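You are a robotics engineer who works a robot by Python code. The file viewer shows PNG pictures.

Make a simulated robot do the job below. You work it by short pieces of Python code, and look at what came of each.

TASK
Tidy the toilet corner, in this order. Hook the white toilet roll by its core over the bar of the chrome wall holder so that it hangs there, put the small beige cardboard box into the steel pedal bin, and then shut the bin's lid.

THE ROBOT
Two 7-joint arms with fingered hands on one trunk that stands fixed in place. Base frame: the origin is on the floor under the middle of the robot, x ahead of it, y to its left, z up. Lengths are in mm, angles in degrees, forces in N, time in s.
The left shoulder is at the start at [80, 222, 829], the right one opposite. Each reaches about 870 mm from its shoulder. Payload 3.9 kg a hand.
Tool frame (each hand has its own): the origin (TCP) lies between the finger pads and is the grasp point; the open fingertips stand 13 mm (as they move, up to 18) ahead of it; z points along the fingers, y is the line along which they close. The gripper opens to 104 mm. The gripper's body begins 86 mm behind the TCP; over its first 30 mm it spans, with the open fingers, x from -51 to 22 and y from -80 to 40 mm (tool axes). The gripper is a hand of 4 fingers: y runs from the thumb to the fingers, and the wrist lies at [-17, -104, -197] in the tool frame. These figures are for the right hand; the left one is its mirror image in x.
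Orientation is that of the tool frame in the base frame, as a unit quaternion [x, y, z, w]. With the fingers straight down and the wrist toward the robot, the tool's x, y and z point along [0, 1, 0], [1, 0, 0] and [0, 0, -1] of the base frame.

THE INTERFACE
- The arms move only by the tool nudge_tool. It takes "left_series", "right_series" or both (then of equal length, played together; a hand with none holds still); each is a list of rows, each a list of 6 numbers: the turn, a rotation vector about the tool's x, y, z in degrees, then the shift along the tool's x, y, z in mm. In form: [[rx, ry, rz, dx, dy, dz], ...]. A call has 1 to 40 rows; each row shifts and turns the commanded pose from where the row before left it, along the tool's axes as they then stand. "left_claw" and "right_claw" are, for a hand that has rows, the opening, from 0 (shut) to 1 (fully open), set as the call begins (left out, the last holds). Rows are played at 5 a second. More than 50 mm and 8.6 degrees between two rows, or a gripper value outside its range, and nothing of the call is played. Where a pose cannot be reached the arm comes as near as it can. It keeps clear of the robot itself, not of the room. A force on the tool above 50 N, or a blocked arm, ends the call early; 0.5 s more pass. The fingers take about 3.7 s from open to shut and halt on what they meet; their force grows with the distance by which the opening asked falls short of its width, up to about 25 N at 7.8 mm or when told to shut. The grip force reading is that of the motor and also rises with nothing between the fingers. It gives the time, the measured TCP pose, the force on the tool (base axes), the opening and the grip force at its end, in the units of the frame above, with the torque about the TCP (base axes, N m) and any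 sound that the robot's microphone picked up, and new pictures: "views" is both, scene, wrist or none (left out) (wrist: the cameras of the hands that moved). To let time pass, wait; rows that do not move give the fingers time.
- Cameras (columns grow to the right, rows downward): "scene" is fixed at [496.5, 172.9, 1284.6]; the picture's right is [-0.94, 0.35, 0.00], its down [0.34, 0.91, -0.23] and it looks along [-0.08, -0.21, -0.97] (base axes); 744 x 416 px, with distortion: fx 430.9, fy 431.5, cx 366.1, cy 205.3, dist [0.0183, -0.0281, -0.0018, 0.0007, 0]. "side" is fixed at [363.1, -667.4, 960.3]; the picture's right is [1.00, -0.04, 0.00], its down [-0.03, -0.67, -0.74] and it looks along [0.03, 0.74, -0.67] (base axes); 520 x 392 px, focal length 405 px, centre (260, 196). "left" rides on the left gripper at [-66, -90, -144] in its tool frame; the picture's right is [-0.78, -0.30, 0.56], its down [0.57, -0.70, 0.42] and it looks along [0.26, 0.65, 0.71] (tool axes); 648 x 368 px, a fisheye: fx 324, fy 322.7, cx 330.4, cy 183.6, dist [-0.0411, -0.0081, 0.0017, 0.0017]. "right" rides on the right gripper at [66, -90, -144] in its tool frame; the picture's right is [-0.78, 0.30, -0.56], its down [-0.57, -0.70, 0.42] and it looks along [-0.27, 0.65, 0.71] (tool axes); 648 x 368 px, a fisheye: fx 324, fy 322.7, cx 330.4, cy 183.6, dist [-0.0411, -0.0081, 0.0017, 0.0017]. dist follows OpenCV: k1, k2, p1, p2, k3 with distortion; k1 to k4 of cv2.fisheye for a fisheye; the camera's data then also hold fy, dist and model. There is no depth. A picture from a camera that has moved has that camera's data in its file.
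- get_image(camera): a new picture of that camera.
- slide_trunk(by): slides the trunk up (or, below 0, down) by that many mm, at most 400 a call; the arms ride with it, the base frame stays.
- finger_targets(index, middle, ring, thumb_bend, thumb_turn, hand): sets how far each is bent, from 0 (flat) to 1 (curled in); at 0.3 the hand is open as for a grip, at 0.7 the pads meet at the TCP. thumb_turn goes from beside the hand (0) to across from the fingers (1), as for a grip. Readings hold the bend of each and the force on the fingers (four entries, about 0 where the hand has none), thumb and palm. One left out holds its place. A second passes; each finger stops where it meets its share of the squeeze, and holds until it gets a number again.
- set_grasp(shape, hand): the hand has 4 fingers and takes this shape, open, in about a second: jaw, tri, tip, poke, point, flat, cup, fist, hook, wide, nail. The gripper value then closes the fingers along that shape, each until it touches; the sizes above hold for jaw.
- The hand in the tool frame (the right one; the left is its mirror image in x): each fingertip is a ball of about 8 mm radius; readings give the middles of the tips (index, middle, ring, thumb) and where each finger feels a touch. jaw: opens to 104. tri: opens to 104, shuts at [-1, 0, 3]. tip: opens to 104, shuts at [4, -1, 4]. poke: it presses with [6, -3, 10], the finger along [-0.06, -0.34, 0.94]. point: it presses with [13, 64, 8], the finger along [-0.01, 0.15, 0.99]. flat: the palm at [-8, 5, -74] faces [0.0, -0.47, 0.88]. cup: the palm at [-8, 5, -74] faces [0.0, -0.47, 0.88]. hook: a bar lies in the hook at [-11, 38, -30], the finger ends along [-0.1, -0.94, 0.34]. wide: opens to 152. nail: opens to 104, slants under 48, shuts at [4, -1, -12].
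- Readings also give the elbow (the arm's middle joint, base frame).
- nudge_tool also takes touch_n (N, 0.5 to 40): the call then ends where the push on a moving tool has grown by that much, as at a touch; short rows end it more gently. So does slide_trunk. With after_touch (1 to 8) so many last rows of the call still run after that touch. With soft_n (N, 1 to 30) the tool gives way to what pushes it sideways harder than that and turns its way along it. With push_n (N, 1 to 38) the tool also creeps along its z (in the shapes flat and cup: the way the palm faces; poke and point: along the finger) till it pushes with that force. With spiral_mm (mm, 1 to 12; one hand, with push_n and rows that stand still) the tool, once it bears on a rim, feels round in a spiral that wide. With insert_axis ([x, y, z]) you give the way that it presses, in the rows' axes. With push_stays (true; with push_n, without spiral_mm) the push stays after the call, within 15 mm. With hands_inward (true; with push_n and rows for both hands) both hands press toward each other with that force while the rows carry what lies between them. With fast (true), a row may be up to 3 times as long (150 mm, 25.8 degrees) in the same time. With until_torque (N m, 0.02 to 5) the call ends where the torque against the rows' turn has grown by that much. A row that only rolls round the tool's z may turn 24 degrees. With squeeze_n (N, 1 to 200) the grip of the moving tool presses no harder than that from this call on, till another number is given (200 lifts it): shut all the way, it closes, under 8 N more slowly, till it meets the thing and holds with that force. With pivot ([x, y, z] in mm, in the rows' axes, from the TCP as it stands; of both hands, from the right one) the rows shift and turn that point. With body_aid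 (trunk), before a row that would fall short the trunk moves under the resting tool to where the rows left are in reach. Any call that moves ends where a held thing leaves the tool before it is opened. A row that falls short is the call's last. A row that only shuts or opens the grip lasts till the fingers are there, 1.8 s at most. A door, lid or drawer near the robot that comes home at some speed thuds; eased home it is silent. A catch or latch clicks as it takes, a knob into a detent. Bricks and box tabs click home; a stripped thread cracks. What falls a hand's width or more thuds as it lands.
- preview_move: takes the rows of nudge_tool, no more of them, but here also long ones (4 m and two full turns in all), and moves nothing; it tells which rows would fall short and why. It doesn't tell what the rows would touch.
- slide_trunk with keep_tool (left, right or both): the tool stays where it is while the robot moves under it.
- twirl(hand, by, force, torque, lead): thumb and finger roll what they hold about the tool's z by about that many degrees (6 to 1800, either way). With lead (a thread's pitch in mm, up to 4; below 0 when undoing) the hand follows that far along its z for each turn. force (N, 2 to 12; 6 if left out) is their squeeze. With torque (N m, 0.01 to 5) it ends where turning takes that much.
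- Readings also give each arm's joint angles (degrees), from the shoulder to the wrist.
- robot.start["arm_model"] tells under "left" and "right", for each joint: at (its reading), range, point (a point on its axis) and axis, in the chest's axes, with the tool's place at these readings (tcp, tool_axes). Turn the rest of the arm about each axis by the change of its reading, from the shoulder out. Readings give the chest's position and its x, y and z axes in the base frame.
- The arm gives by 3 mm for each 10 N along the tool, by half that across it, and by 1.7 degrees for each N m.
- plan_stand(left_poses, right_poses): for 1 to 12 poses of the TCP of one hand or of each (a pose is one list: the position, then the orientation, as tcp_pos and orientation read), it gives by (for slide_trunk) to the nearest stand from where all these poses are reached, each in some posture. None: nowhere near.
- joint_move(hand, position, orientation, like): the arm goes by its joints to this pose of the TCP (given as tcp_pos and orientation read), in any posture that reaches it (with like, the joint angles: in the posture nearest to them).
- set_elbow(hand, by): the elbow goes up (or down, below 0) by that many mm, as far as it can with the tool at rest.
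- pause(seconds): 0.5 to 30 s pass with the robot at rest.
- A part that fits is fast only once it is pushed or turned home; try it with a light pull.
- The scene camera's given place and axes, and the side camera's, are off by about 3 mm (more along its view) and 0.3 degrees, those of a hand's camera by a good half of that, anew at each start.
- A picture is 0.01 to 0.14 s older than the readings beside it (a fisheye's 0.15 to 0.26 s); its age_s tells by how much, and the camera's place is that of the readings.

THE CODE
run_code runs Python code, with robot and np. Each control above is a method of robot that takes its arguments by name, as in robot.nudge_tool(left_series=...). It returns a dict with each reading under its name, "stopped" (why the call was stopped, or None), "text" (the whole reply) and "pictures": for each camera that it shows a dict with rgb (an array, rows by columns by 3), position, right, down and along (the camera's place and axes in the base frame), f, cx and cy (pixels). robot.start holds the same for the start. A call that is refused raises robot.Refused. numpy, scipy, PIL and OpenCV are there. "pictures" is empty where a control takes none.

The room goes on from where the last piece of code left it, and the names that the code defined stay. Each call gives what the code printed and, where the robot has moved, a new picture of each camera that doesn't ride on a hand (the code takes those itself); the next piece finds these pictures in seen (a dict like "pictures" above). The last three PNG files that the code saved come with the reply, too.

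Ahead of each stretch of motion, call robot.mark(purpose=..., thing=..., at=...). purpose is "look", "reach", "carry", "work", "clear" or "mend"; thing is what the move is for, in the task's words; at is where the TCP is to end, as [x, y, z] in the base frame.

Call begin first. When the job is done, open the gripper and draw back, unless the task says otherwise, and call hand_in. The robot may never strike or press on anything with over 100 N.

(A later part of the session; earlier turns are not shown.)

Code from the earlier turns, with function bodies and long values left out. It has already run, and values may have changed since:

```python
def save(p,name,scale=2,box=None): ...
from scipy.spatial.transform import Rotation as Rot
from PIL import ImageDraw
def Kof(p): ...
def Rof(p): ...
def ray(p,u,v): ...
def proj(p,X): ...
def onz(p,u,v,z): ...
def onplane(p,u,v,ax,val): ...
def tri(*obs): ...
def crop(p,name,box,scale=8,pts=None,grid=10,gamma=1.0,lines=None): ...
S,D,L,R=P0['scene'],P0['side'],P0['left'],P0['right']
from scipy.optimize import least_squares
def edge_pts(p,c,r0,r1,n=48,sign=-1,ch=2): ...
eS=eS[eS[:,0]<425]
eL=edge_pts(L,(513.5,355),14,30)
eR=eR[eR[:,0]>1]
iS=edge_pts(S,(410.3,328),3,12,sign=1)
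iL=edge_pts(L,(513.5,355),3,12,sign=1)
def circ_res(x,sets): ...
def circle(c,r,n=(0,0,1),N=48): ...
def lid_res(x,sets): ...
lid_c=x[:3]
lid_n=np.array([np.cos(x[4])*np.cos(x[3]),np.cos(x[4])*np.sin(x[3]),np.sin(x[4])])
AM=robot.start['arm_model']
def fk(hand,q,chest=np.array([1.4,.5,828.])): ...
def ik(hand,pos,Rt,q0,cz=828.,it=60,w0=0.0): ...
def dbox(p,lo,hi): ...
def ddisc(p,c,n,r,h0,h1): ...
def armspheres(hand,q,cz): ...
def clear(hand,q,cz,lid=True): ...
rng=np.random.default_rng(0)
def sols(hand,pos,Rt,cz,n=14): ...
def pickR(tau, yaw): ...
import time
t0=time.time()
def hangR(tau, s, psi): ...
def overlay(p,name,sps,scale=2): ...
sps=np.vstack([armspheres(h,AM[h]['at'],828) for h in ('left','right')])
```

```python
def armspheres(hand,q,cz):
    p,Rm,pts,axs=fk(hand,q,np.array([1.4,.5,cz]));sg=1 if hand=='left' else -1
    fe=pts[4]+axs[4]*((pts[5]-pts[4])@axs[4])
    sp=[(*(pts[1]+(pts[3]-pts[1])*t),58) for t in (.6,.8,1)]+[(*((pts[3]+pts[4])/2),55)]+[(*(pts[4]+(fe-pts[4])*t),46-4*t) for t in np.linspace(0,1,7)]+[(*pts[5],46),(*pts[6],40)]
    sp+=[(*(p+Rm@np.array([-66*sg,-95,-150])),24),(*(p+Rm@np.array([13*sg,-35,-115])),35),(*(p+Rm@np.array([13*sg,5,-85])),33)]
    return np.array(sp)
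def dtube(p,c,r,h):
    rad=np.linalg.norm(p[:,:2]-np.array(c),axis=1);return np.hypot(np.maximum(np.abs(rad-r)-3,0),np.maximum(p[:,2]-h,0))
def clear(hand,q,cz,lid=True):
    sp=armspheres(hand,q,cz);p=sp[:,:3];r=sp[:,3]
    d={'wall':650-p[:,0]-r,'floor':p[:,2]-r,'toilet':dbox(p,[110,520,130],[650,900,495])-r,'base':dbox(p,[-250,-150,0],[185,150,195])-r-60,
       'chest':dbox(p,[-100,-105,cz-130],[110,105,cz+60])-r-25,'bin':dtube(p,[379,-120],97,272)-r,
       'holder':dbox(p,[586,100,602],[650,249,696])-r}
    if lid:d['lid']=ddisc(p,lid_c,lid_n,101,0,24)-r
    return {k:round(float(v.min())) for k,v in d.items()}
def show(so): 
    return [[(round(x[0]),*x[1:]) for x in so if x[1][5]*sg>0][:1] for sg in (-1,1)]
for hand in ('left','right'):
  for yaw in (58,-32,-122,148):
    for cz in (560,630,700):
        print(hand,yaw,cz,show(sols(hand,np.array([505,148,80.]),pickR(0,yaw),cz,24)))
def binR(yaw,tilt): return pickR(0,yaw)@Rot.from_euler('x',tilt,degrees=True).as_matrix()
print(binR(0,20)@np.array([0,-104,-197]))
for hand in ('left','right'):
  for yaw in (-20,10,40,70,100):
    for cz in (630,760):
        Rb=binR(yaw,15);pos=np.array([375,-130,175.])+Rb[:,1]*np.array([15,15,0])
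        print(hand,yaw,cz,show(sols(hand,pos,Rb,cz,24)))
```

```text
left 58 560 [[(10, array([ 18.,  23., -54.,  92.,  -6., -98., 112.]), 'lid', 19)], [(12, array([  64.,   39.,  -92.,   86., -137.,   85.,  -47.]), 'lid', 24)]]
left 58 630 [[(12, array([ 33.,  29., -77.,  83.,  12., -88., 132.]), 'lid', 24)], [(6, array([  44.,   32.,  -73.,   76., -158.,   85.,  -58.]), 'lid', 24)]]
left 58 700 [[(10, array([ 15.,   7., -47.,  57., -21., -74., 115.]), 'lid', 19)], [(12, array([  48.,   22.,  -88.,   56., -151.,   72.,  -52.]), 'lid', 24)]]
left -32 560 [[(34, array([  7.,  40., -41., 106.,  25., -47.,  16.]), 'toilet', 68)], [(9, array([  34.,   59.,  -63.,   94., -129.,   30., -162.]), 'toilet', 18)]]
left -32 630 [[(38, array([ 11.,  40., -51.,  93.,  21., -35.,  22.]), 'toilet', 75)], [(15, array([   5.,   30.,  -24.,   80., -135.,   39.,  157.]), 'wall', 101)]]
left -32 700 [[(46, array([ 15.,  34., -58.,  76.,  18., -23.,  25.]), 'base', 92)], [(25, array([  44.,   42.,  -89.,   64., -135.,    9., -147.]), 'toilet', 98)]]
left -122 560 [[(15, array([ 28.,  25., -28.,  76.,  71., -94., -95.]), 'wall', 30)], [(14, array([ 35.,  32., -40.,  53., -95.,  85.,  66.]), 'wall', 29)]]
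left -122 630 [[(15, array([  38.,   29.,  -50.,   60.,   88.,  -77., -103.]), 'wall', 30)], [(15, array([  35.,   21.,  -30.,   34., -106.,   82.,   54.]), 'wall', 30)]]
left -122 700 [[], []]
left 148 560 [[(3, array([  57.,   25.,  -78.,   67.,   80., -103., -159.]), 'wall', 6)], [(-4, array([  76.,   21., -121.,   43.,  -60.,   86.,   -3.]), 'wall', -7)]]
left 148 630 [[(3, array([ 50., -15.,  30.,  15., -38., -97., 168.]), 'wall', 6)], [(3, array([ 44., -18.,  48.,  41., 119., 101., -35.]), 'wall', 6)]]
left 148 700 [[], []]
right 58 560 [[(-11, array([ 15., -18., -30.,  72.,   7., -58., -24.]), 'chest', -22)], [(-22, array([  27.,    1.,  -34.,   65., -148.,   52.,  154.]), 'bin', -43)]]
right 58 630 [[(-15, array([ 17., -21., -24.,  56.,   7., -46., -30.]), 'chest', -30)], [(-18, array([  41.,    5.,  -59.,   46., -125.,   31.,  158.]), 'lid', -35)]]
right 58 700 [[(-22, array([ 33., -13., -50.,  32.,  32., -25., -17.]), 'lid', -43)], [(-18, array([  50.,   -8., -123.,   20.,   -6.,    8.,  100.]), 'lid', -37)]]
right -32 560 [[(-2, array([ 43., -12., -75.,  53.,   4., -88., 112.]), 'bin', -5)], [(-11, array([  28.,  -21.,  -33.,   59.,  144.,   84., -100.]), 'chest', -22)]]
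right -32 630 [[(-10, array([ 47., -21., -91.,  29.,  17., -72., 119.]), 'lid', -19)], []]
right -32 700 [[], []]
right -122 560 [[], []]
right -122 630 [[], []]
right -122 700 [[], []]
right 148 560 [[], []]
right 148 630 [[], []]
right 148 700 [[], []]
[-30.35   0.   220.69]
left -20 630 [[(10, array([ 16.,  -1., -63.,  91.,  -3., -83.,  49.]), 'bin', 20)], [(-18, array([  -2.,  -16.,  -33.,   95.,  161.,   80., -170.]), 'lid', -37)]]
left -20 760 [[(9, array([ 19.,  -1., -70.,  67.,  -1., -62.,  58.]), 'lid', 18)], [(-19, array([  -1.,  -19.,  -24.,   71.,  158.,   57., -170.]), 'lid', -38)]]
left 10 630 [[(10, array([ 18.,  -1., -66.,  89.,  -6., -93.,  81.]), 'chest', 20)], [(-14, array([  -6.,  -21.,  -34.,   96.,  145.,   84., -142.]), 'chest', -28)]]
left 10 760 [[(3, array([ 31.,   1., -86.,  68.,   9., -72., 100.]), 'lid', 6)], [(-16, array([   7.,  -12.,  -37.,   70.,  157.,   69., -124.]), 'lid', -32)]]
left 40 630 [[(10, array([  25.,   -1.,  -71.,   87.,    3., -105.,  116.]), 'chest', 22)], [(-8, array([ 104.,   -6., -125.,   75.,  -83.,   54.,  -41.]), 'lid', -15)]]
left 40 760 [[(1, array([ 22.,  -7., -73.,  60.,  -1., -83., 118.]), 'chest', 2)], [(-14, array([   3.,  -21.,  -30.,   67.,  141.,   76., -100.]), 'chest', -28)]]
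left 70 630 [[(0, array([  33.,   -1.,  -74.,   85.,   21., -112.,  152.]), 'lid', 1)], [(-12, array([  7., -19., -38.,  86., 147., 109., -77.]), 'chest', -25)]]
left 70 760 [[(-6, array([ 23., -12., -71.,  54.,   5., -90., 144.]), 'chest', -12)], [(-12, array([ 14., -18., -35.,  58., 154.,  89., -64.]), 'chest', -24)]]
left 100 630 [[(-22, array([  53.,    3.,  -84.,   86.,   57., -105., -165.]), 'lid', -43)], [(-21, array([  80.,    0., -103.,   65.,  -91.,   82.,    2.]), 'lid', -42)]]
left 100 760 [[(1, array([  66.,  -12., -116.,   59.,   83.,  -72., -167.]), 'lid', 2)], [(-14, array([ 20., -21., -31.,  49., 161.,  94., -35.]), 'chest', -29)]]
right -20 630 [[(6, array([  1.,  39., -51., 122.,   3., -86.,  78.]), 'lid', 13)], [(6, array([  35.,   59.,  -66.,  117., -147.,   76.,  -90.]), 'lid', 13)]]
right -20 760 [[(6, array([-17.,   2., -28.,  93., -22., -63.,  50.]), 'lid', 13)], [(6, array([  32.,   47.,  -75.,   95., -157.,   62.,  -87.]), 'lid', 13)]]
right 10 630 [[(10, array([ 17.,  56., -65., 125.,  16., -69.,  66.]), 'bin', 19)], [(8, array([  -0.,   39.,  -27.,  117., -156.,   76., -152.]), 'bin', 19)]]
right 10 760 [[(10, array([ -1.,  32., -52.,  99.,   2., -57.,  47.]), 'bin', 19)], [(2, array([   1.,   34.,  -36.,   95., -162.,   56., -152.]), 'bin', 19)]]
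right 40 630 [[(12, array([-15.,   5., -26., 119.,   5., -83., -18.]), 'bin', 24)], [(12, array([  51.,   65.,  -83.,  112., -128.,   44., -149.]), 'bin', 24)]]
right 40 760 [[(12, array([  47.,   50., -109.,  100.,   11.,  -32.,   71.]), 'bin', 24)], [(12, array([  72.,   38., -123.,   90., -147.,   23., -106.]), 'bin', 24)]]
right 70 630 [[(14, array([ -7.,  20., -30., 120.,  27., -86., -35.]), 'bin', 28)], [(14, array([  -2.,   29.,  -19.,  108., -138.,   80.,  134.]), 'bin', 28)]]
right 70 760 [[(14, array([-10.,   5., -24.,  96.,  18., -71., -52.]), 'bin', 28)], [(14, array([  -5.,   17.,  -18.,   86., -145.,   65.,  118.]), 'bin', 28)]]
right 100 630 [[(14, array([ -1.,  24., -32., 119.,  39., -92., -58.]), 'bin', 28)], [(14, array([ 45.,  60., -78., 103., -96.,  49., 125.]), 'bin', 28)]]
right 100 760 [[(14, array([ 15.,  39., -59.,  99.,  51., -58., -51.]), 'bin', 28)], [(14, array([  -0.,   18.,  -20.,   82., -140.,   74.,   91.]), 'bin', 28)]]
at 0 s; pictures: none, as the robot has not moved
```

```python
from scipy.interpolate import PchipInterpolator, CubicSpline
from scipy.spatial.transform import RotationSpline, Slerp
from scipy.ndimage import gaussian_filter1d
last=dict(robot.start)
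def upd(r):
    last.update({k:v for k,v in r.items() if k!='pictures'});return r
def pose(hand): return np.array(last[hand+'_tcp_pos'],float),Rot.from_quat(last[hand+'_orientation']).as_matrix()
def path(wps,v=42,w=7.5,n=None,blend=1.0,ease=2.0):
    P=np.array([x[0] for x in wps],float);Rs=Rot.from_matrix([x[1] for x in wps])
    d=[max(np.linalg.norm(P[i+1]-P[i])/v,np.degrees((Rs[i].inv()*Rs[i+1]).magnitude())/w,1e-3) for i in range(len(P)-1)]
    s=np.r_[0,np.cumsum(d)];T=s[-1];ss=np.linspace(0,T,600)
    Pd=np.c_[[np.interp(ss,s,P[:,k]) for k in range(3)]].T;Q=Slerp(s,Rs)(np.clip(ss,0,T)).as_quat()
    for i in range(1,len(Q)):
        if Q[i]@Q[i-1]<0:Q[i]*=-1
    X=np.c_[Pd,Q]
    if blend>0 and len(wps)>2:
        E=np.vstack([2*X[0]-X[:0:-1],X,2*X[-1]-X[-2::-1]]);X=gaussian_filter1d(E,min(blend/T*600,140),axis=0)[599:1199]
    N=n or int(np.ceil(T+ease));tt=np.linspace(0,N,2001);e=min(ease,N/2)
    vel=np.minimum(1,np.minimum(tt,N-tt)/e) if e>0 else np.ones_like(tt)
    c=np.cumsum(vel);c=(c-c[0])/(c[-1]-c[0])*T;si=np.interp(np.arange(N+1),tt,c)
    Y=np.c_[[np.interp(si,ss,X[:,k]) for k in range(7)]].T
    return [(y[:3],Rot.from_quat(y[3:]).as_matrix()) for y in Y]
def rows(ps):
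    return [[float(x) for x in np.r_[Rot.from_matrix(a[1].T@b[1]).as_rotvec(degrees=True),a[1].T@(b[0]-a[0])]] for a,b in zip(ps[:-1],ps[1:])]
def sim(hand,ps,q,cz,every=3,lid=True):
    for i,(p,Rm) in enumerate(ps):
        q,e=ik(hand,p,Rm,q,cz);c=clear(hand,q,cz,lid);ks=sorted(c,key=c.get)[:2]
        if i%every==0 or i==len(ps)-1 or e>3e-3: print(i,p.round(),q.round(),'ERR' if e>3e-3 else '',fk(hand,q,np.array([1.4,.5,cz]))[2][3].round(),[(k,c[k]) for k in ks])
    return q
def rep(r,hand='left'):
    upd(r);print('t',r.get('t'),'stopped',r['stopped'])
    for k,v in r.items():
        if k in('text','pictures','t','stopped','chest axes'):continue
        if k.startswith(('left_','right_')) and not (hand=='both' or k.startswith(hand)):continue
        print('  ',k,v)
TAU=65;Rg=pickR(TAU,22);Gp=np.array([406,265,60.])-2*Rg[:,2]
pre=Gp-70*Rg[:,2]+np.array([0,0,45.]);DZ=190
p0,R0=pose('left')
psL=path([(p0,R0),(np.array([455,310,640.]),Slerp([0,1],Rot.from_matrix([R0,Rg]))(.25).as_matrix()),(pre+[0,0,DZ],Rg)])
q=sim('left',psL,last['left_joint angles'],828)
q=sim('left',path([(pre,Rg),(Gp,Rg)]),q,828-DZ)
for cz in (638,740,828):
  for psi in (33,):
    print('hang',cz,psi)
    Rh=hangR(TAU,1,psi);sl=Slerp([0,1],Rot.from_matrix([Rg,Rh]))
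    ps=path([(Gp+[0,0,cz-638],Rg),(Gp+[5,0,90+cz-638],Rg),(np.array([470,170,500.]),sl(.7).as_matrix()),(np.array([505,50,605.]),Rh),(np.array([584,22,605.]),Rh),(np.array([584,160,605.]),Rh)])
    q2=sim('left',ps,q,cz,2)
```

```text
0 [536. 284. 722.] [  28.   36.    2.  127.   35. -112.   27.]  [234. 379. 639.] [('wall', 76), ('holder', 96)]
3 [483. 301. 665.] [   8.   28.   12.  138.   36. -105.   26.]  [145. 361. 582.] [('holder', 107), ('chest', 119)]
6 [436. 314. 559.] [-14.  10.  20. 139.  42. -85.  15.]  [ 24. 283. 547.] [('chest', 76), ('holder', 163)]
9 [409. 320. 442.] [-23.  -1.  27. 124.  59. -71.  -1.]  [-20. 226. 551.] [('chest', 42), ('toilet', 58)]
12 [384. 325. 335.] [-20.  -2.  35.  97.  81. -68. -18.]  [ -7. 226. 547.] [('toilet', 17), ('chest', 42)]
13 [382. 326. 325.] [-19.  -2.  36.  94.  83. -68. -20.]  [ -4. 228. 547.] [('toilet', 16), ('chest', 44)]
0 [382. 326. 135.] [-19.  -2.  36.  94.  83. -68. -20.]  [ -4. 228. 357.] [('toilet', 16), ('chest', 44)]
3 [397. 286.  86.] [-15.  -4.  34.  84.  82. -64. -28.]  [ 19. 219. 352.] [('chest', 40), ('base', 45)]
5 [405. 267.  61.] [-12.  -5.  34.  78.  83. -62. -33.]  [ 33. 217. 350.] [('base', 37), ('chest', 39)]
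hang 638 33
0 [405. 267.  61.] [-12.  -5.  34.  78.  83. -62. -33.]  [ 33. 217. 350.] [('base', 37), ('chest', 39)]
2 [408. 266. 101.] [-16.  -7.  31.  90.  79. -62. -25.]  [ 13. 201. 354.] [('chest', 29), ('base', 37)]
4 [416. 257. 180.] [-24. -13.  25. 112.  68. -60. -15.]  [-16. 165. 366.] [('chest', 6), ('base', 44)]
6 [428. 238. 256.] [-32. -21.  13. 130.  50. -54. -11.]  [-37. 119. 387.] [('chest', -24), ('base', 68)]
8 [441. 217. 331.] [-40. -21.  -7. 142.  23. -43.  -3.]  [-63. 105. 405.] [('chest', -35), ('base', 92)]
10 [454. 196. 407.] [-33.  17. -24. 142. -34. -39.  63.]  [-75. 286. 392.] [('chest', 63), ('base', 114)]
11 [461. 185. 444.] [-28.  13. -29. 142. -44. -46.  60.] ERR [-48. 269. 375.] [('chest', 47), ('base', 95)]
12 [468. 171. 480.] [-33. -17. -37. 142. -49. -39.  27.] ERR [-47. 114. 394.] [('chest', -29), ('base', 81)]
14 [483. 124. 540.] [-25. -21. -45. 135. -73. -43.  30.]  [ -9.  96. 388.] [('chest', -37), ('base', 75)]
16 [507.  68. 586.] [ -7. -21. -45. 122. -86. -54.  33.]  [ 63. 101. 375.] [('chest', -30), ('base', 62)]
18 [556.  41. 604.] [  9. -21. -37. 110. -85. -59.  34.]  [132. 101. 381.] [('chest', -32), ('lid', 26)]
20 [582.  82. 605.] [ 11. -20. -30. 111. -79. -54.  31.]  [143. 109. 380.] [('chest', -27), ('lid', 16)]
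22 [584. 150. 605.] [  9. -17. -23. 119. -69. -49.  23.]  [138. 126. 372.] [('chest', -16), ('holder', 36)]
23 [584. 160. 605.] [  9. -16. -22. 120. -67. -49.  22.]  [138. 129. 371.] [('chest', -14), ('holder', 36)]
hang 740 33
0 [405. 267. 163.] [-12.  -5.  34.  78.  83. -62. -33.]  [ 33. 217. 452.] [('chest', 39), ('toilet', 72)]
2 [408. 266. 203.] [-16.  -7.  31.  90.  79. -62. -25.]  [ 14. 201. 456.] [('chest', 30), ('toilet', 76)]
4 [416. 257. 272.] [-23. -13.  26. 109.  69. -60. -16.]  [-13. 166. 467.] [('chest', 7), ('toilet', 97)]
6 [428. 238. 327.] [-31. -21.  15. 125.  53. -52. -16.]  [-32. 121. 487.] [('chest', -23), ('toilet', 146)]
8 [441. 217. 381.] [-39. -21.  -3. 134.  32. -38. -11.]  [-63. 107. 506.] [('chest', -34), ('lid', 174)]
10 [454. 196. 434.] [-44. -21. -21. 137.  -0. -26.   0.]  [-78.  95. 521.] [('chest', -42), ('lid', 136)]
12 [468. 171. 487.] [-45. -21. -31. 132. -48. -17.  30.]  [-80.  90. 525.] [('chest', -45), ('lid', 105)]
14 [483. 124. 540.] [-41. -21. -36. 125. -94. -21.  61.]  [-66.  91. 517.] [('chest', -45), ('lid', 78)]
16 [507.  68. 586.] [ -27.  -21.  -40.  116. -107.  -36.   60.]  [-15.  97. 492.] [('chest', -37), ('lid', 58)]
18 [556.  41. 604.] [  -8.  -21.  -35.  105. -102.  -45.   56.]  [ 61. 104. 475.] [('chest', -28), ('lid', 42)]
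20 [582.  82. 605.] [ -5. -20. -28. 106. -97. -40.  53.]  [ 77. 112. 472.] [('chest', -23), ('lid', 35)]
22 [584. 150. 605.] [ -7. -18. -21. 113. -88. -33.  46.]  [ 67. 123. 467.] [('chest', -16), ('holder', 36)]
23 [584. 160. 605.] [ -7. -18. -20. 114. -86. -32.  45.]  [ 67. 125. 467.] [('chest', -15), ('holder', 36)]
hang 828 33
0 [405. 267. 251.] [-12.  -5.  34.  78.  83. -62. -33.]  [ 33. 217. 540.] [('chest', 39), ('toilet', 72)]
2 [408. 266. 290.] [-16.  -7.  31.  90.  79. -62. -25.]  [ 14. 202. 544.] [('chest', 30), ('toilet', 76)]
4 [416. 257. 351.] [-23. -13.  26. 108.  70. -59. -18.]  [-11. 168. 554.] [('chest', 9), ('toilet', 97)]
6 [428. 238. 389.] [-29. -21.  18. 120.  57. -51. -21.]  [-26. 123. 572.] [('chest', -21), ('toilet', 146)]
8 [441. 217. 423.] [-38. -21.   1. 127.  41. -35. -20.]  [-57. 110. 590.] [('chest', -32), ('lid', 190)]
10 [454. 196. 458.] [-43. -21. -15. 128.  13. -19. -11.]  [-74.  99. 605.] [('chest', -40), ('lid', 149)]
12 [468. 171. 494.] [-40.  -8. -17. 116. -98. -10.  99.]  [-86. 163. 587.] [('chest', -1), ('lid', 110)]
14 [483. 124. 540.] [ -37.  -11.  -26.  115. -112.  -23.   94.]  [-68. 146. 582.] [('chest', -10), ('lid', 78)]
16 [507.  68. 586.] [ -30.  -18.  -32.  108. -124.  -33.   86.]  [-31. 113. 578.] [('chest', -28), ('lid', 63)]
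18 [556.  41. 604.] [ -15.  -21.  -30.   97. -120.  -40.   79.]  [ 32. 107. 565.] [('chest', -27), ('lid', 40)]
20 [582.  82. 605.] [ -12.  -20.  -23.   98. -117.  -35.   78.]  [ 48. 116. 559.] [('chest', -21), ('lid', 44)]
22 [584. 150. 605.] [ -13.  -16.  -16.  104. -111.  -27.   77.]  [ 40. 136. 553.] [('chest', -9), ('holder', 36)]
23 [584. 160. 605.] [ -13.  -16.  -15.  105. -111.  -26.   77.]  [ 39. 138. 552.] [('chest', -7), ('holder', 36)]
at 0 s; pictures: none, as the robot has not moved
```

```python
DZ=140
Rg=pickR(TAU,18);Gp=np.array([406,265,60.])-2*Rg[:,2]
pre=Gp-40*Rg[:,2]+np.array([0,0,70.])
p0,R0=pose('left')
psL=path([(p0,R0),(np.array([490,310,600.]),Slerp([0,1],Rot.from_matrix([R0,Rg]))(.25).as_matrix()),(pre+[0,0,DZ],Rg)])
pr,Rr=pose('right')
psR=path([(pr,Rr),(np.array([490,-370,500.]),pickR(0,60))],n=len(psL)-1)
q=sim('left',psL,last['left_joint angles'],828)
q=sim('left',path([(pre,Rg),(Gp,Rg)]),q,828-DZ)
sim('right',psR,last['right_joint angles'],828)
# outermost finger corners against the wall
print(max((p+Rm@np.array([x,75,-15]))[0] for p,Rm in psR for x in(-51,25)))
print(robot.preview_move(left_series=rows(psL),right_series=rows(psR))['text'])
print([(psL[-1][0]+psL[-1][1]@np.array(f)).round() for f in last['left_fingertips']])
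qq=lambda p,Rm:[*map(float,p),*map(float,Rot.from_matrix(Rm).as_quat())]
Rh=hangR(TAU,1,33)
print(robot.plan_stand(left_poses=[qq(Gp,Rg),qq([584,22,605],Rh),qq([520,22,605],Rh),qq([584,160,605],Rh),qq([505,148,80],pickR(0,-32)),qq([389,-135,175],binR(-20,15))])['text'])
```

```text
0 [536. 284. 722.] [  28.   36.    2.  127.   35. -112.   27.]  [234. 379. 639.] [('wall', 76), ('holder', 96)]
3 [507. 300. 645.] [   9.   28.    9.  133.   34. -100.   24.]  [149. 362. 584.] [('holder', 81), ('wall', 108)]
6 [468. 308. 527.] [-12.  14.  15. 131.  40. -80.  15.]  [ 36. 299. 549.] [('chest', 85), ('holder', 132)]
9 [431. 305. 407.] [-21.   4.  21. 116.  60. -65.  -2.]  [-12. 250. 550.] [('toilet', 49), ('chest', 56)]
12 [397. 301. 298.] [-17.   3.  29.  87.  85. -64. -24.]  [  6. 249. 545.] [('toilet', 29), ('chest', 56)]
13 [394. 301. 288.] [-16.   3.  30.  84.  87. -65. -27.]  [ 11. 251. 545.] [('toilet', 29), ('chest', 58)]
0 [394. 301. 148.] [-16.   3.  30.  84.  87. -65. -27.]  [ 11. 251. 405.] [('toilet', 29), ('chest', 58)]
3 [402. 278.  90.] [ -9.   3.  31.  67.  90. -63. -39.]  [ 49. 256. 400.] [('toilet', 46), ('chest', 62)]
5 [405. 267.  61.] [ -4.   5.  33.  54.  92. -63. -46.]  [ 77. 265. 400.] [('toilet', 51), ('floor', 52)]
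0 [ 579. -178.  688.] [ 43.  58. -32. 124.  47. -91.  57.]  [ 260. -434.  741.] [('wall', 33), ('chest', 174)]
3 [ 563. -213.  653.] [ 31.  65. -26. 126.  52. -79.  43.]  [ 210. -466.  737.] [('wall', 47), ('chest', 184)]
6 [ 538. -265.  602.] [ 14.  73. -16. 125.  65. -63.  18.]  [ 146. -492.  747.] [('wall', 68), ('chest', 197)]
9 [ 514. -318.  551.] [  4.  76.  -9. 119.  84. -56. -15.]  [ 112. -501.  754.] [('wall', 90), ('chest', 202)]
12 [ 492. -366.  504.] [  1.  73.  -8. 108.  98. -61. -46.]  [ 103. -499.  743.] [('wall', 111), ('chest', 200)]
13 [ 490. -370.  500.] [  1.  73.  -8. 107.  99. -62. -49.]  [ 103. -498.  741.] [('wall', 113), ('chest', 200)]
653.7720098530336
every row is in reach
left fingertips at the last pose, as now bent (base frame): [[452.0, 312.0, 297.0], [450.0, 321.0, 276.0], [446.0, 334.0, 256.0], [337.0, 282.0, 287.0]]
right fingertips at the last pose, as now bent (base frame): [[509.0, -313.0, 497.0], [530.0, -324.0, 496.0], [550.0, -337.0, 500.0], [460.0, -423.0, 500.0]]
[array([453., 312., 297.]), array([449., 320., 276.]), array([447., 334., 256.]), array([336., 282., 287.])]
by: -200.0
at 0 s; pictures: scene, side
```

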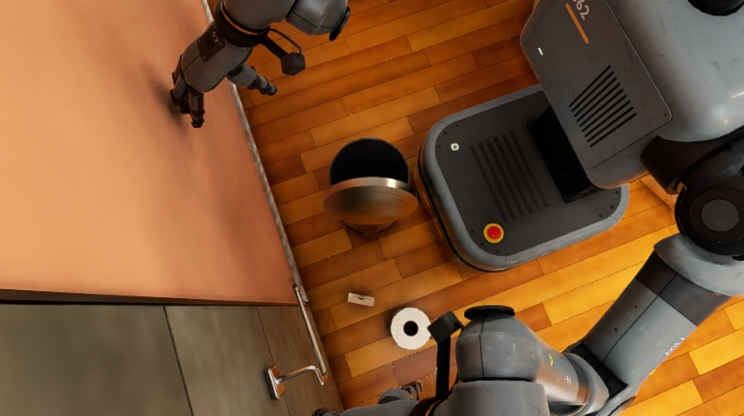

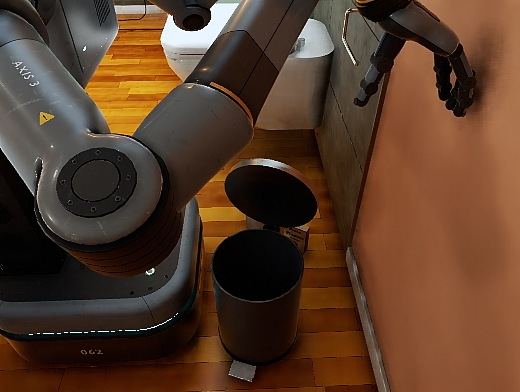

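```python
Rg=pickR(TAU,22);Gp=np.array([406,265,60.])-2*Rg[:,2]
for nm,ps in dict(g=qq(Gp,Rg),g2=qq(Gp+[0,0,30],Rg),g3=qq(Gp+[0,0,60],Rg),g4=qq(Gp+[0,0,-30],Rg),g5=qq(Gp+[0,0,-50],Rg),h1=qq([584,22,605],Rh),h0=qq([520,22,605],Rh),h2=qq([584,160,605],Rh),b=qq([505,148,80],pickR(0,-32)),bin=qq([389,-135,175],binR(-20,15))).items():
    print(nm,robot.plan_stand(left_poses=[ps])['text'])
```

```text
g by: -200.0
g2 by: -200.0
g3 by: -200.0
g4 by: -200.0
g5 by: -200.0
h1 by: 0.0
h0 by: 0.0
h2 by: 0.0
b by: -200.0
bin by: -200.0
at 0 s; pictures: scene, side
```

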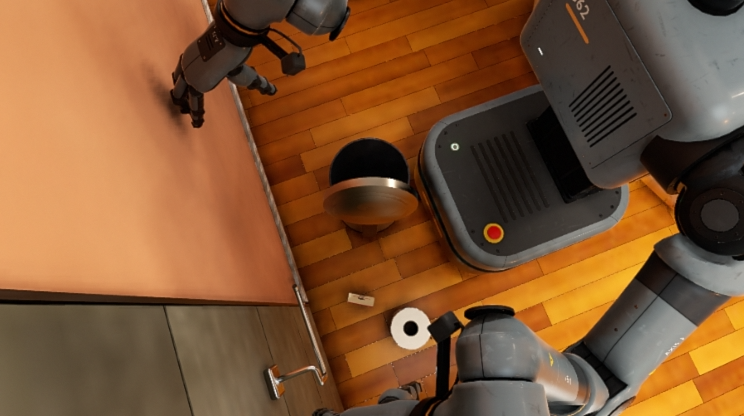

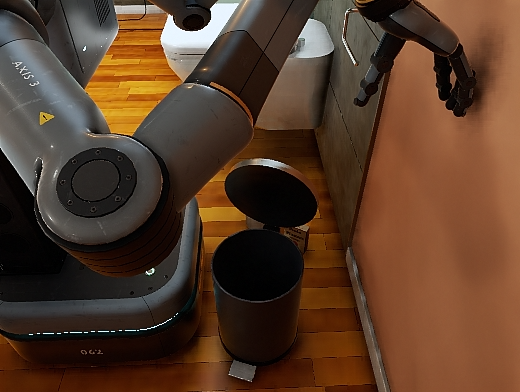

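```python
DZ=150;up=np.array([0,0,DZ])
pre=Gp-40*Rg[:,2]+np.array([0,0,80.])
w0=[(p0,R0),(np.array([490,310,600.]),Slerp([0,1],Rot.from_matrix([R0,Rg]))(.25).as_matrix()),(pre+up,Rg)]
sl=Slerp([0,1],Rot.from_matrix([Rg,Rh]))
w1=[(Gp,Rg),(Gp+[5,0,90],Rg),(np.array([490,240,330.]),sl(.45).as_matrix()),(np.array([495,170,570.]),sl(.95).as_matrix()),(np.array([500,40,610.]),Rh),(np.array([584,22,605.]),Rh),(np.array([584,160,605.]),Rh)]
print(robot.preview_move(left_series=rows(w0+[(p+up,Rm) for p,Rm in w1]))['text'])
```

```text
every row is in reach
left fingertips at the last pose, as now bent (base frame): [[623.0, 151.0, 800.0], [616.0, 172.0, 806.0], [604.0, 192.0, 813.0], [552.0, 161.0, 704.0]]
at 0 s; pictures: scene, side
```

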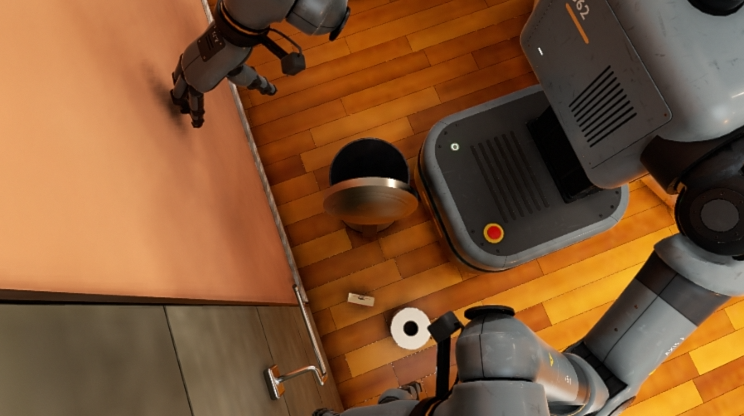

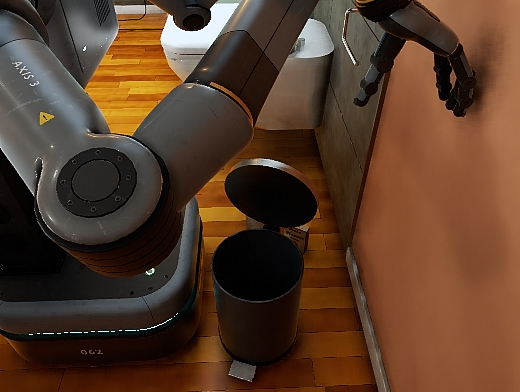

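```python
psL=path(w0,v=38,w=7)
psR=path([(pr,Rr),(np.array([490,-370,510.]),pickR(0,60))],n=len(psL)-1)
robot.mark(purpose='reach',thing='white toilet roll',at=[float(x) for x in Gp.round()])
r=robot.nudge_tool(left_series=rows(psL),right_series=rows(psR),views='wrist');rep(r,'both')
P1=r['pictures']
print(clear('left',last['left_joint angles'],last['chest position'][2]),clear('left',last['left_joint angles'],678))
save(P1['left'],'a.png');save(P1['right'],'b.png')
```

```text
t 3.2 stopped None
   left_tcp_pos [391.8, 300.4, 308.9]
   left_orientation [0.47, 0.699, -0.299, 0.448]
   left_contact_force [0.1, 0.4, -0.2]
   left_moment [-0.03, 0.03, 0.01]
   left_opening 103.7
   left_gripper_force 0.0
   left_shape jaw
   left_bend [0.3, 0.3, 0.3, 0.3, 0.98]
   left_finger forces [0.1, 0.0, 0.1, 0.1, 0.1, 0.1]
   left_fingertips [[-12.0, 59.4, 2.8], [11.2, 58.4, 4.0], [35.0, 60.1, -0.1], [0.2, -60.9, 0.4]]
   left_joint angles [-25.5, 12.9, 16.4, 91.5, 100.0, -49.3, -22.7]
   left_elbow [-35.9, 290.6, 563.1]
   right_tcp_pos [490.2, -370.9, 509.6]
   right_orientation [0.26, 0.966, 0.0, 0.001]
   right_contact_force [0.1, -0.2, 0.2]
   right_moment [0.01, 0.03, 0.05]
   right_opening 103.8
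   right_gripper_force 0.0
   right_shape jaw
   right_bend [0.3, 0.3, 0.3, 0.3, 0.98]
   right_finger forces [0.1, 0.0, 0.0, 0.0, 0.0, 0.1]
   right_fingertips [[11.6, 58.2, 3.3], [-11.2, 60.2, 3.3], [-34.9, 59.7, -0.2], [0.0, -60.1, 1.3]]
   right_joint angles [0.6, 72.1, -5.1, 107.4, 97.9, -64.2, -47.5]
   right_elbow [100.5, -498.2, 735.6]
   left joints allow a turn about the tool's z of [70.0, -200.0]
   right joints allow a turn about the tool's z of [140.0, -150.0]
   trunk travel left (down, up) [-280.0, 660.0]
   chest position [1.3, 0.5, 828.2]
{'wall': 251, 'floor': 301, 'toilet': 41, 'base': 218, 'chest': 78, 'bin': 372, 'holder': 338, 'lid': 327} {'wall': 251, 'floor': 150, 'toilet': 41, 'base': 137, 'chest': 78, 'bin': 367, 'holder': 445, 'lid': 334}
at 3 s; pictures: scene, side, a.png, b.png
```

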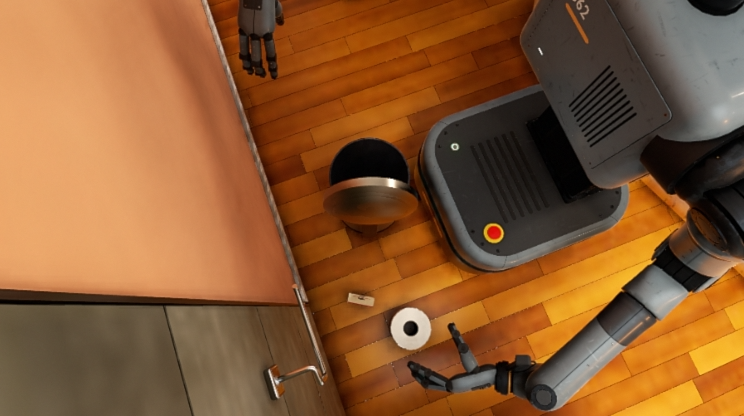

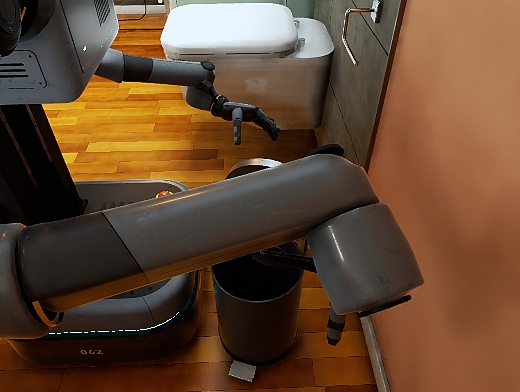

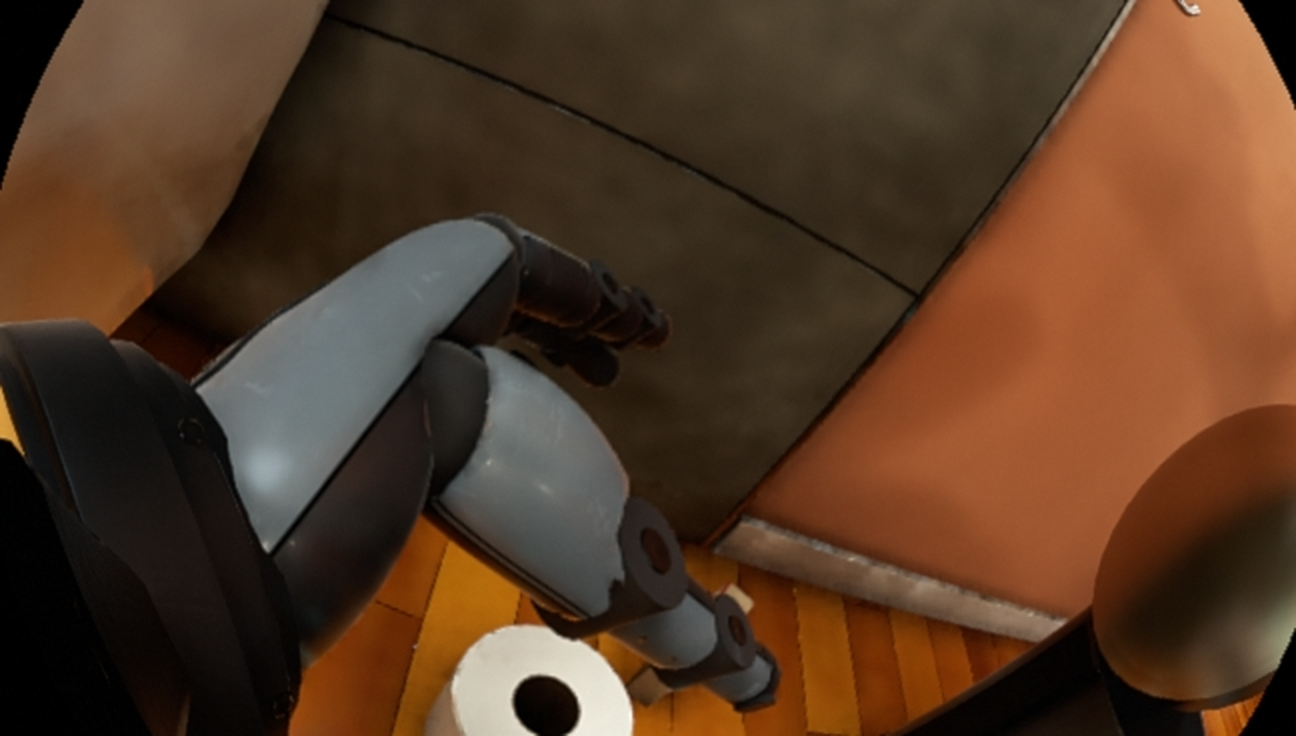

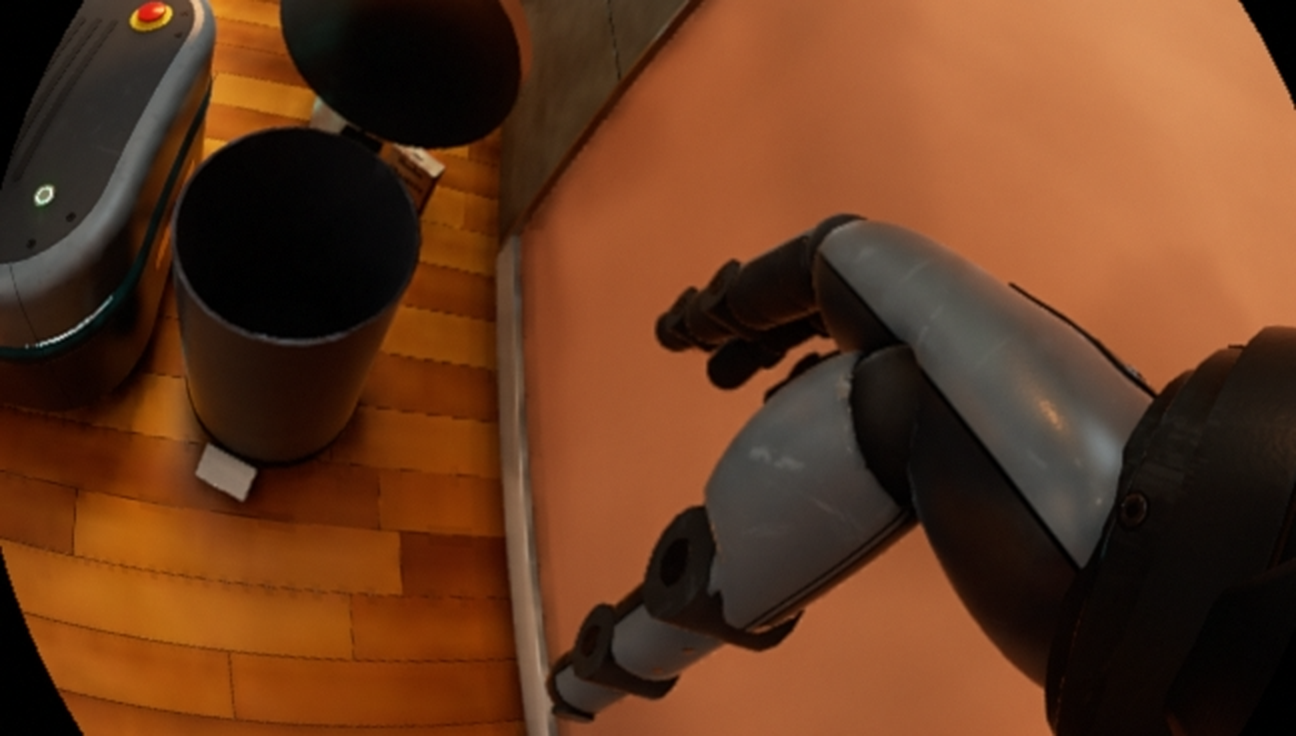

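```python
P1.update(seen)
L1=P1['left']
i1=edge_pts(L1,(273,352.5),8,24,sign=1)
e1=edge_pts(L1,(273,352.5),30,55,96);e1=e1[(e1[:,1]<335)&(e1[:,0]<270)|(e1[:,0]>300)]
def res2(x):
    return np.r_[circ_res(np.r_[x[:3],x[3]],[(S,eS),(L,eL),(R,eR),(L1,e1)]),circ_res(np.r_[x[:3],x[4]],[(S,iS),(L,iL),(L1,i1)])]
f=least_squares(res2,[406,265,95,54,20],loss='soft_l1');print(f.x,np.std(f.fun))
crop(P1['side'],'c.png',(320,0,400,80),10,lines=[np.array([[590,104,611],[590,110,606],[590,243,606],[589,244,664],[589,221,677],[645,221,677]])])
r=robot.set_grasp(shape='wide',hand='left');upd(r)
r=robot.slide_trunk(by=-DZ);rep(r)
L2=robot.get_image(camera='left')['pictures']['left'];roll=f.x
crop(L2,'a.png',(0,0,648,368),2,grid=50,lines=[circle(roll[:3],roll[3]),circle(roll[:3],roll[4]),circle([*roll[:2],0],roll[3])])
```

```text
[407.296 264.477  96.681  53.814  19.802] 1.1758768648525404
t 6.6 stopped None
   left_tcp_pos [391.3, 301.3, 159.0]
   left_orientation [0.469, 0.701, -0.299, 0.446]
   left_contact_force [-0.6, -0.2, 1.2]
   left_moment [-0.01, 0.0, 0.0]
   left_opening 151.5
   left_gripper_force 0.0
   left_shape wide
   left_bend [0.14, 0.16, 0.12, 0.0, 0.96]
   left_finger forces [0.1, 0.0, 0.1, 0.0, 0.0, 0.1]
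   left_fingertips [[-15.2, 81.7, -13.9], [10.4, 83.8, -13.0], [37.1, 83.6, -16.7], [-0.2, -84.3, -13.6]]
   left_joint angles [-25.6, 12.9, 16.4, 91.7, 99.7, -49.3, -22.5]
   left_elbow [-40.6, 289.7, 415.8]
   trunk travel left (down, up) [-130.0, 810.0]
   chest position [0.8, -0.5, 675.7]
at 7 s; pictures: scene, side, c.png, a.png
```

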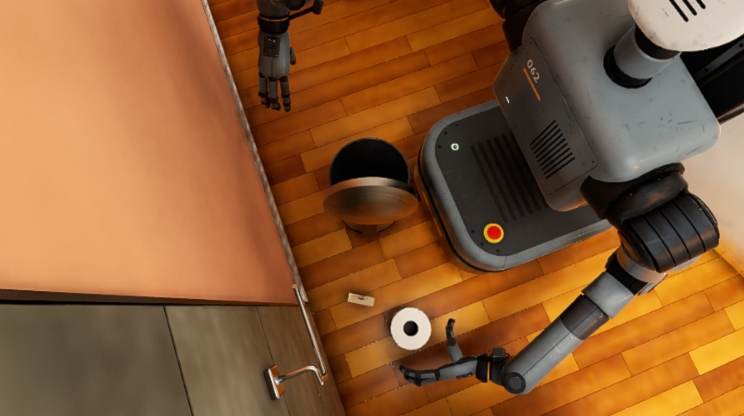

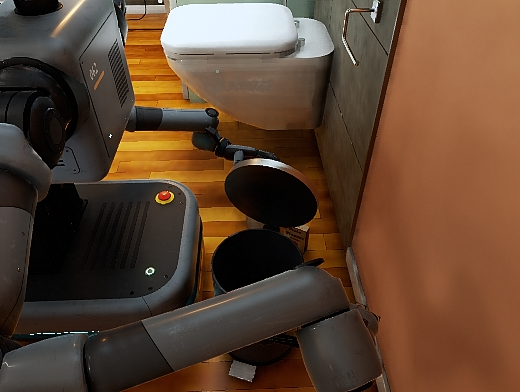

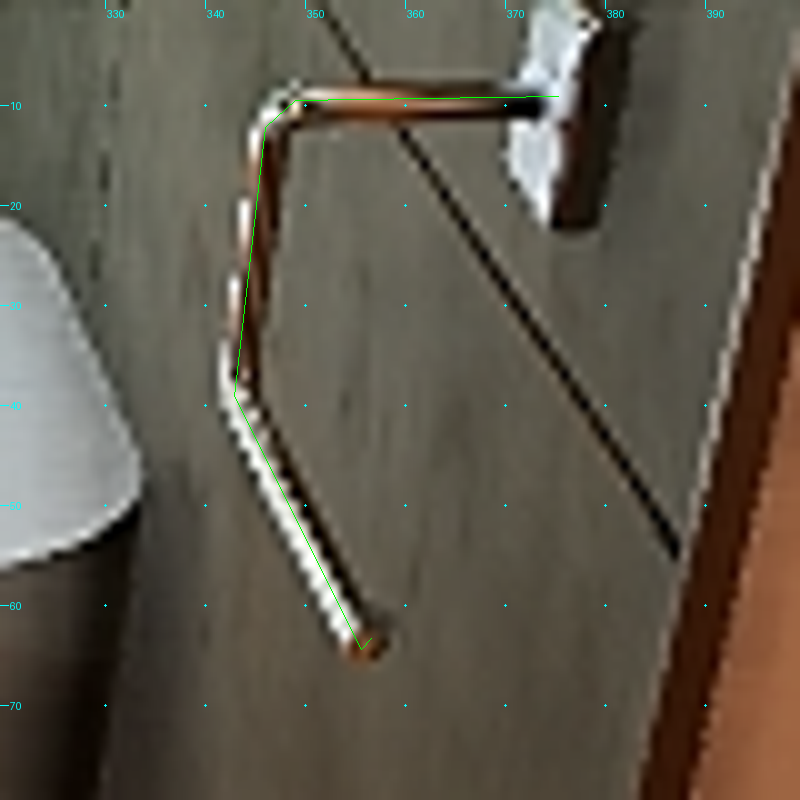

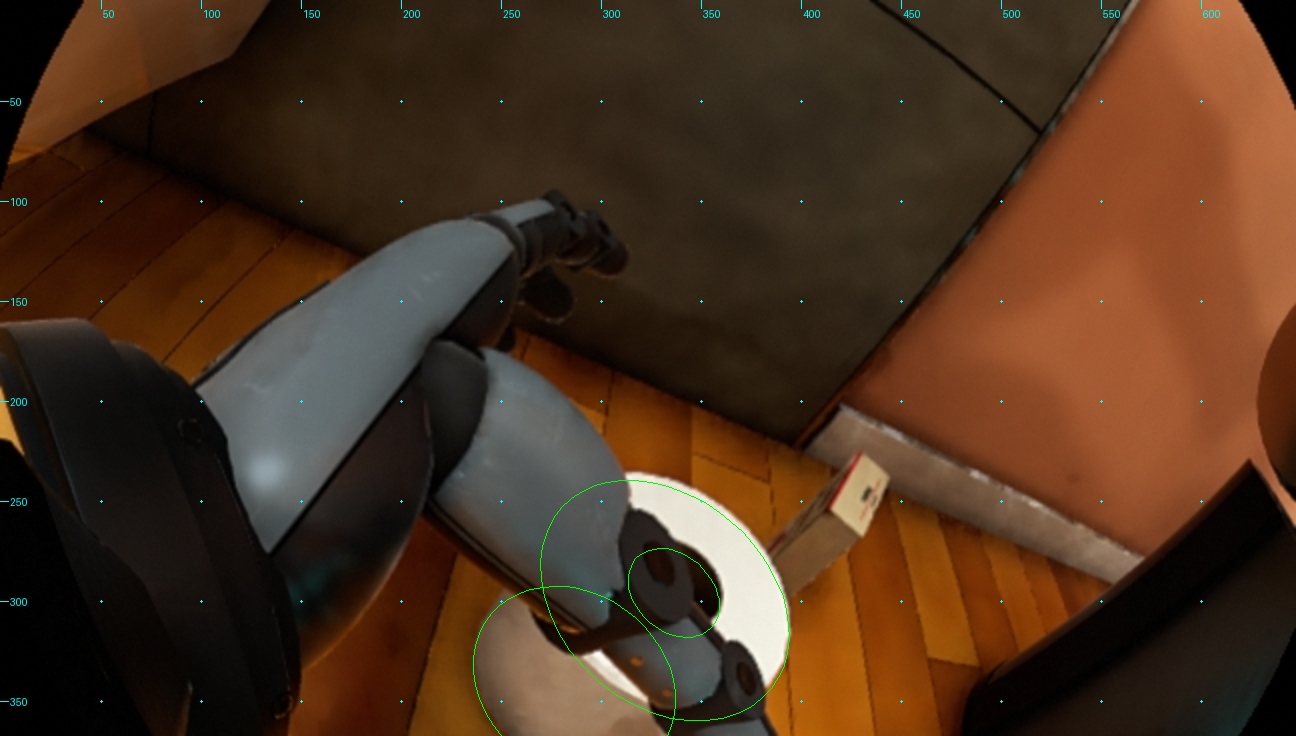

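```python
pr0=np.array(robot.start['right_tcp_pos']);Rr0=Rot.from_quat(robot.start['right_orientation']).as_matrix()
ls=[]
for dz in (0,8):
    t=np.linspace(0,2*np.pi,60)
    ls.append(pr0+np.c_[0*t,54*np.sin(t),dz+54*np.cos(t)/np.sin(np.radians(TAU))]@Rr0.T)
crop(D,'a.png',(340,0,490,125),8,gamma=.6,lines=ls,pts=[pr0+Rr0@np.array(f) for f in robot.start['right_fingertips']])
crop(L2,'b.png',(370,210,470,310),10,gamma=.7)
```

```text
at 7 s; pictures: a.png, b.png
```

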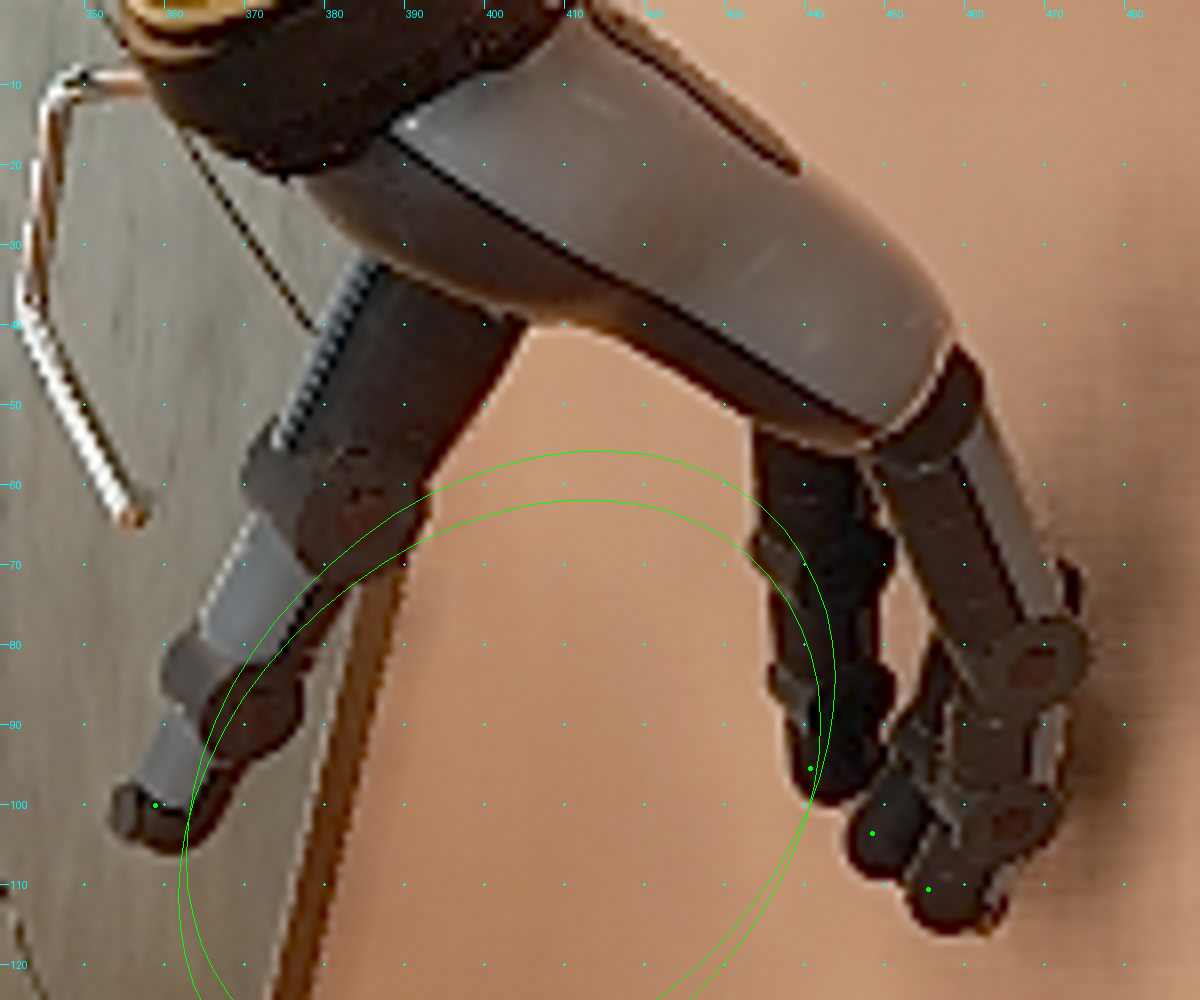

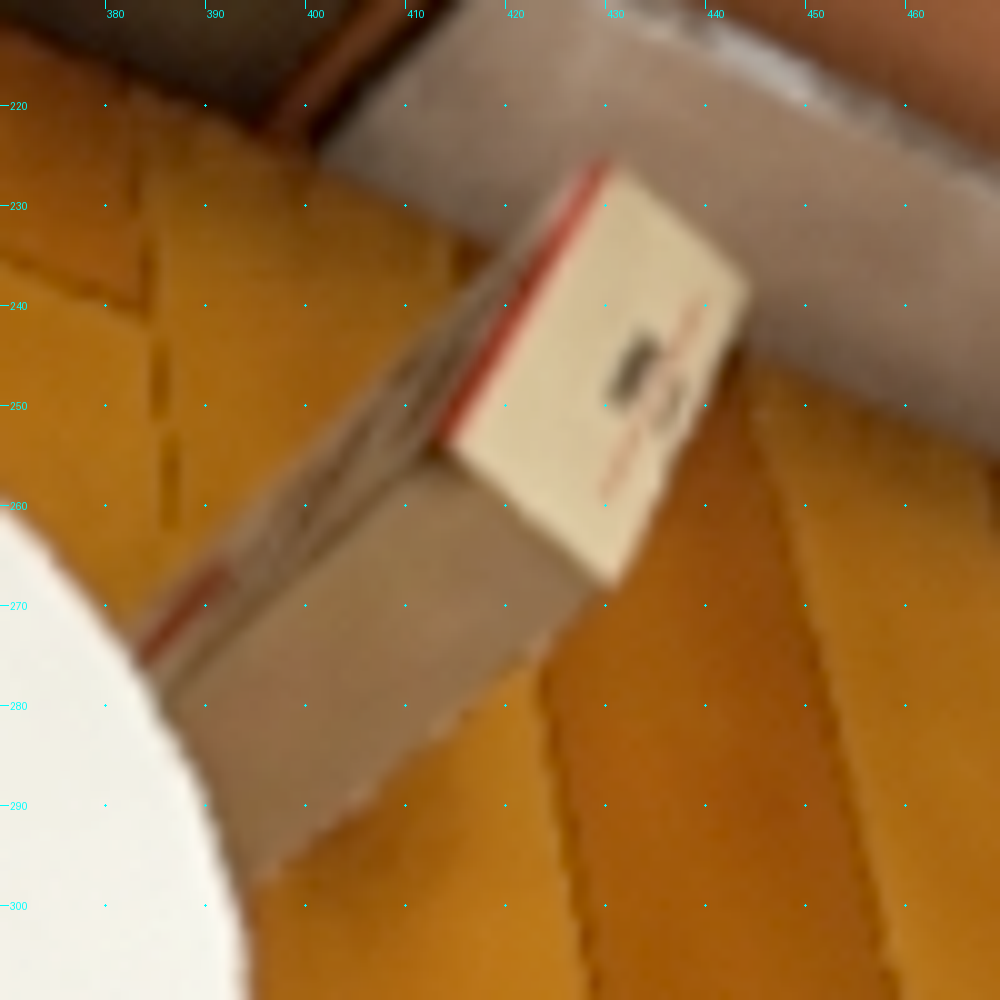

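```python
rc=np.array([408,264,60.])
Gp=rc-2*Rg[:,2]-2.5*Rg[:,1]
ps=path([pose('left'),(rc-22*Rg[:,2]-7*Rg[:,1]+[0,0,8],Rg),(Gp,Rg)],v=20,blend=.7)
print(len(ps),robot.preview_move(left_series=rows(ps))['text'])
r=robot.nudge_tool(left_series=rows(ps),views='wrist');rep(r)
L3=r['pictures']['left']
crop(L3,'a.png',(0,0,648,368),2,grid=50,lines=[circle([408,264,98],54),circle([408,264,98],20),circle([408,264,0],54)])
```

```text
9 every row is in reach
left fingertips at the last pose, as now bent (base frame): [[479.0, 301.0, 80.0], [477.0, 311.0, 56.0], [472.0, 324.0, 34.0], [323.0, 245.0, 66.0]]
t 8.4 stopped None
   left_tcp_pos [405.5, 265.0, 61.5]
   left_orientation [0.472, 0.697, -0.302, 0.447]
   left_contact_force [0.0, -1.0, -0.1]
   left_moment [0.03, 0.04, 0.01]
   left_opening 151.5
   left_gripper_force 0.1
   left_shape wide
   left_bend [0.14, 0.16, 0.12, 0.0, 0.96]
   left_finger forces [0.0, 0.1, 0.1, 0.0, 0.6, 0.0]
   left_fingertips [[-15.2, 81.7, -13.9], [10.4, 83.8, -13.0], [37.1, 83.6, -16.7], [-0.2, -84.3, -13.6]]
   left_touch [None, None, None, [-8.3, -35.5, -49.5]]
   left_joint angles [-11.5, 12.5, 14.1, 61.5, 111.3, -50.3, -45.3]
   left_elbow [39.6, 289.6, 396.8]
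   left joints allow a turn about the tool's z of [20.0, -20.0]
   trunk travel left (down, up) [-130.0, 810.0]
   chest position [0.8, -0.5, 675.8]
at 8 s; pictures: scene, side, a.png
```

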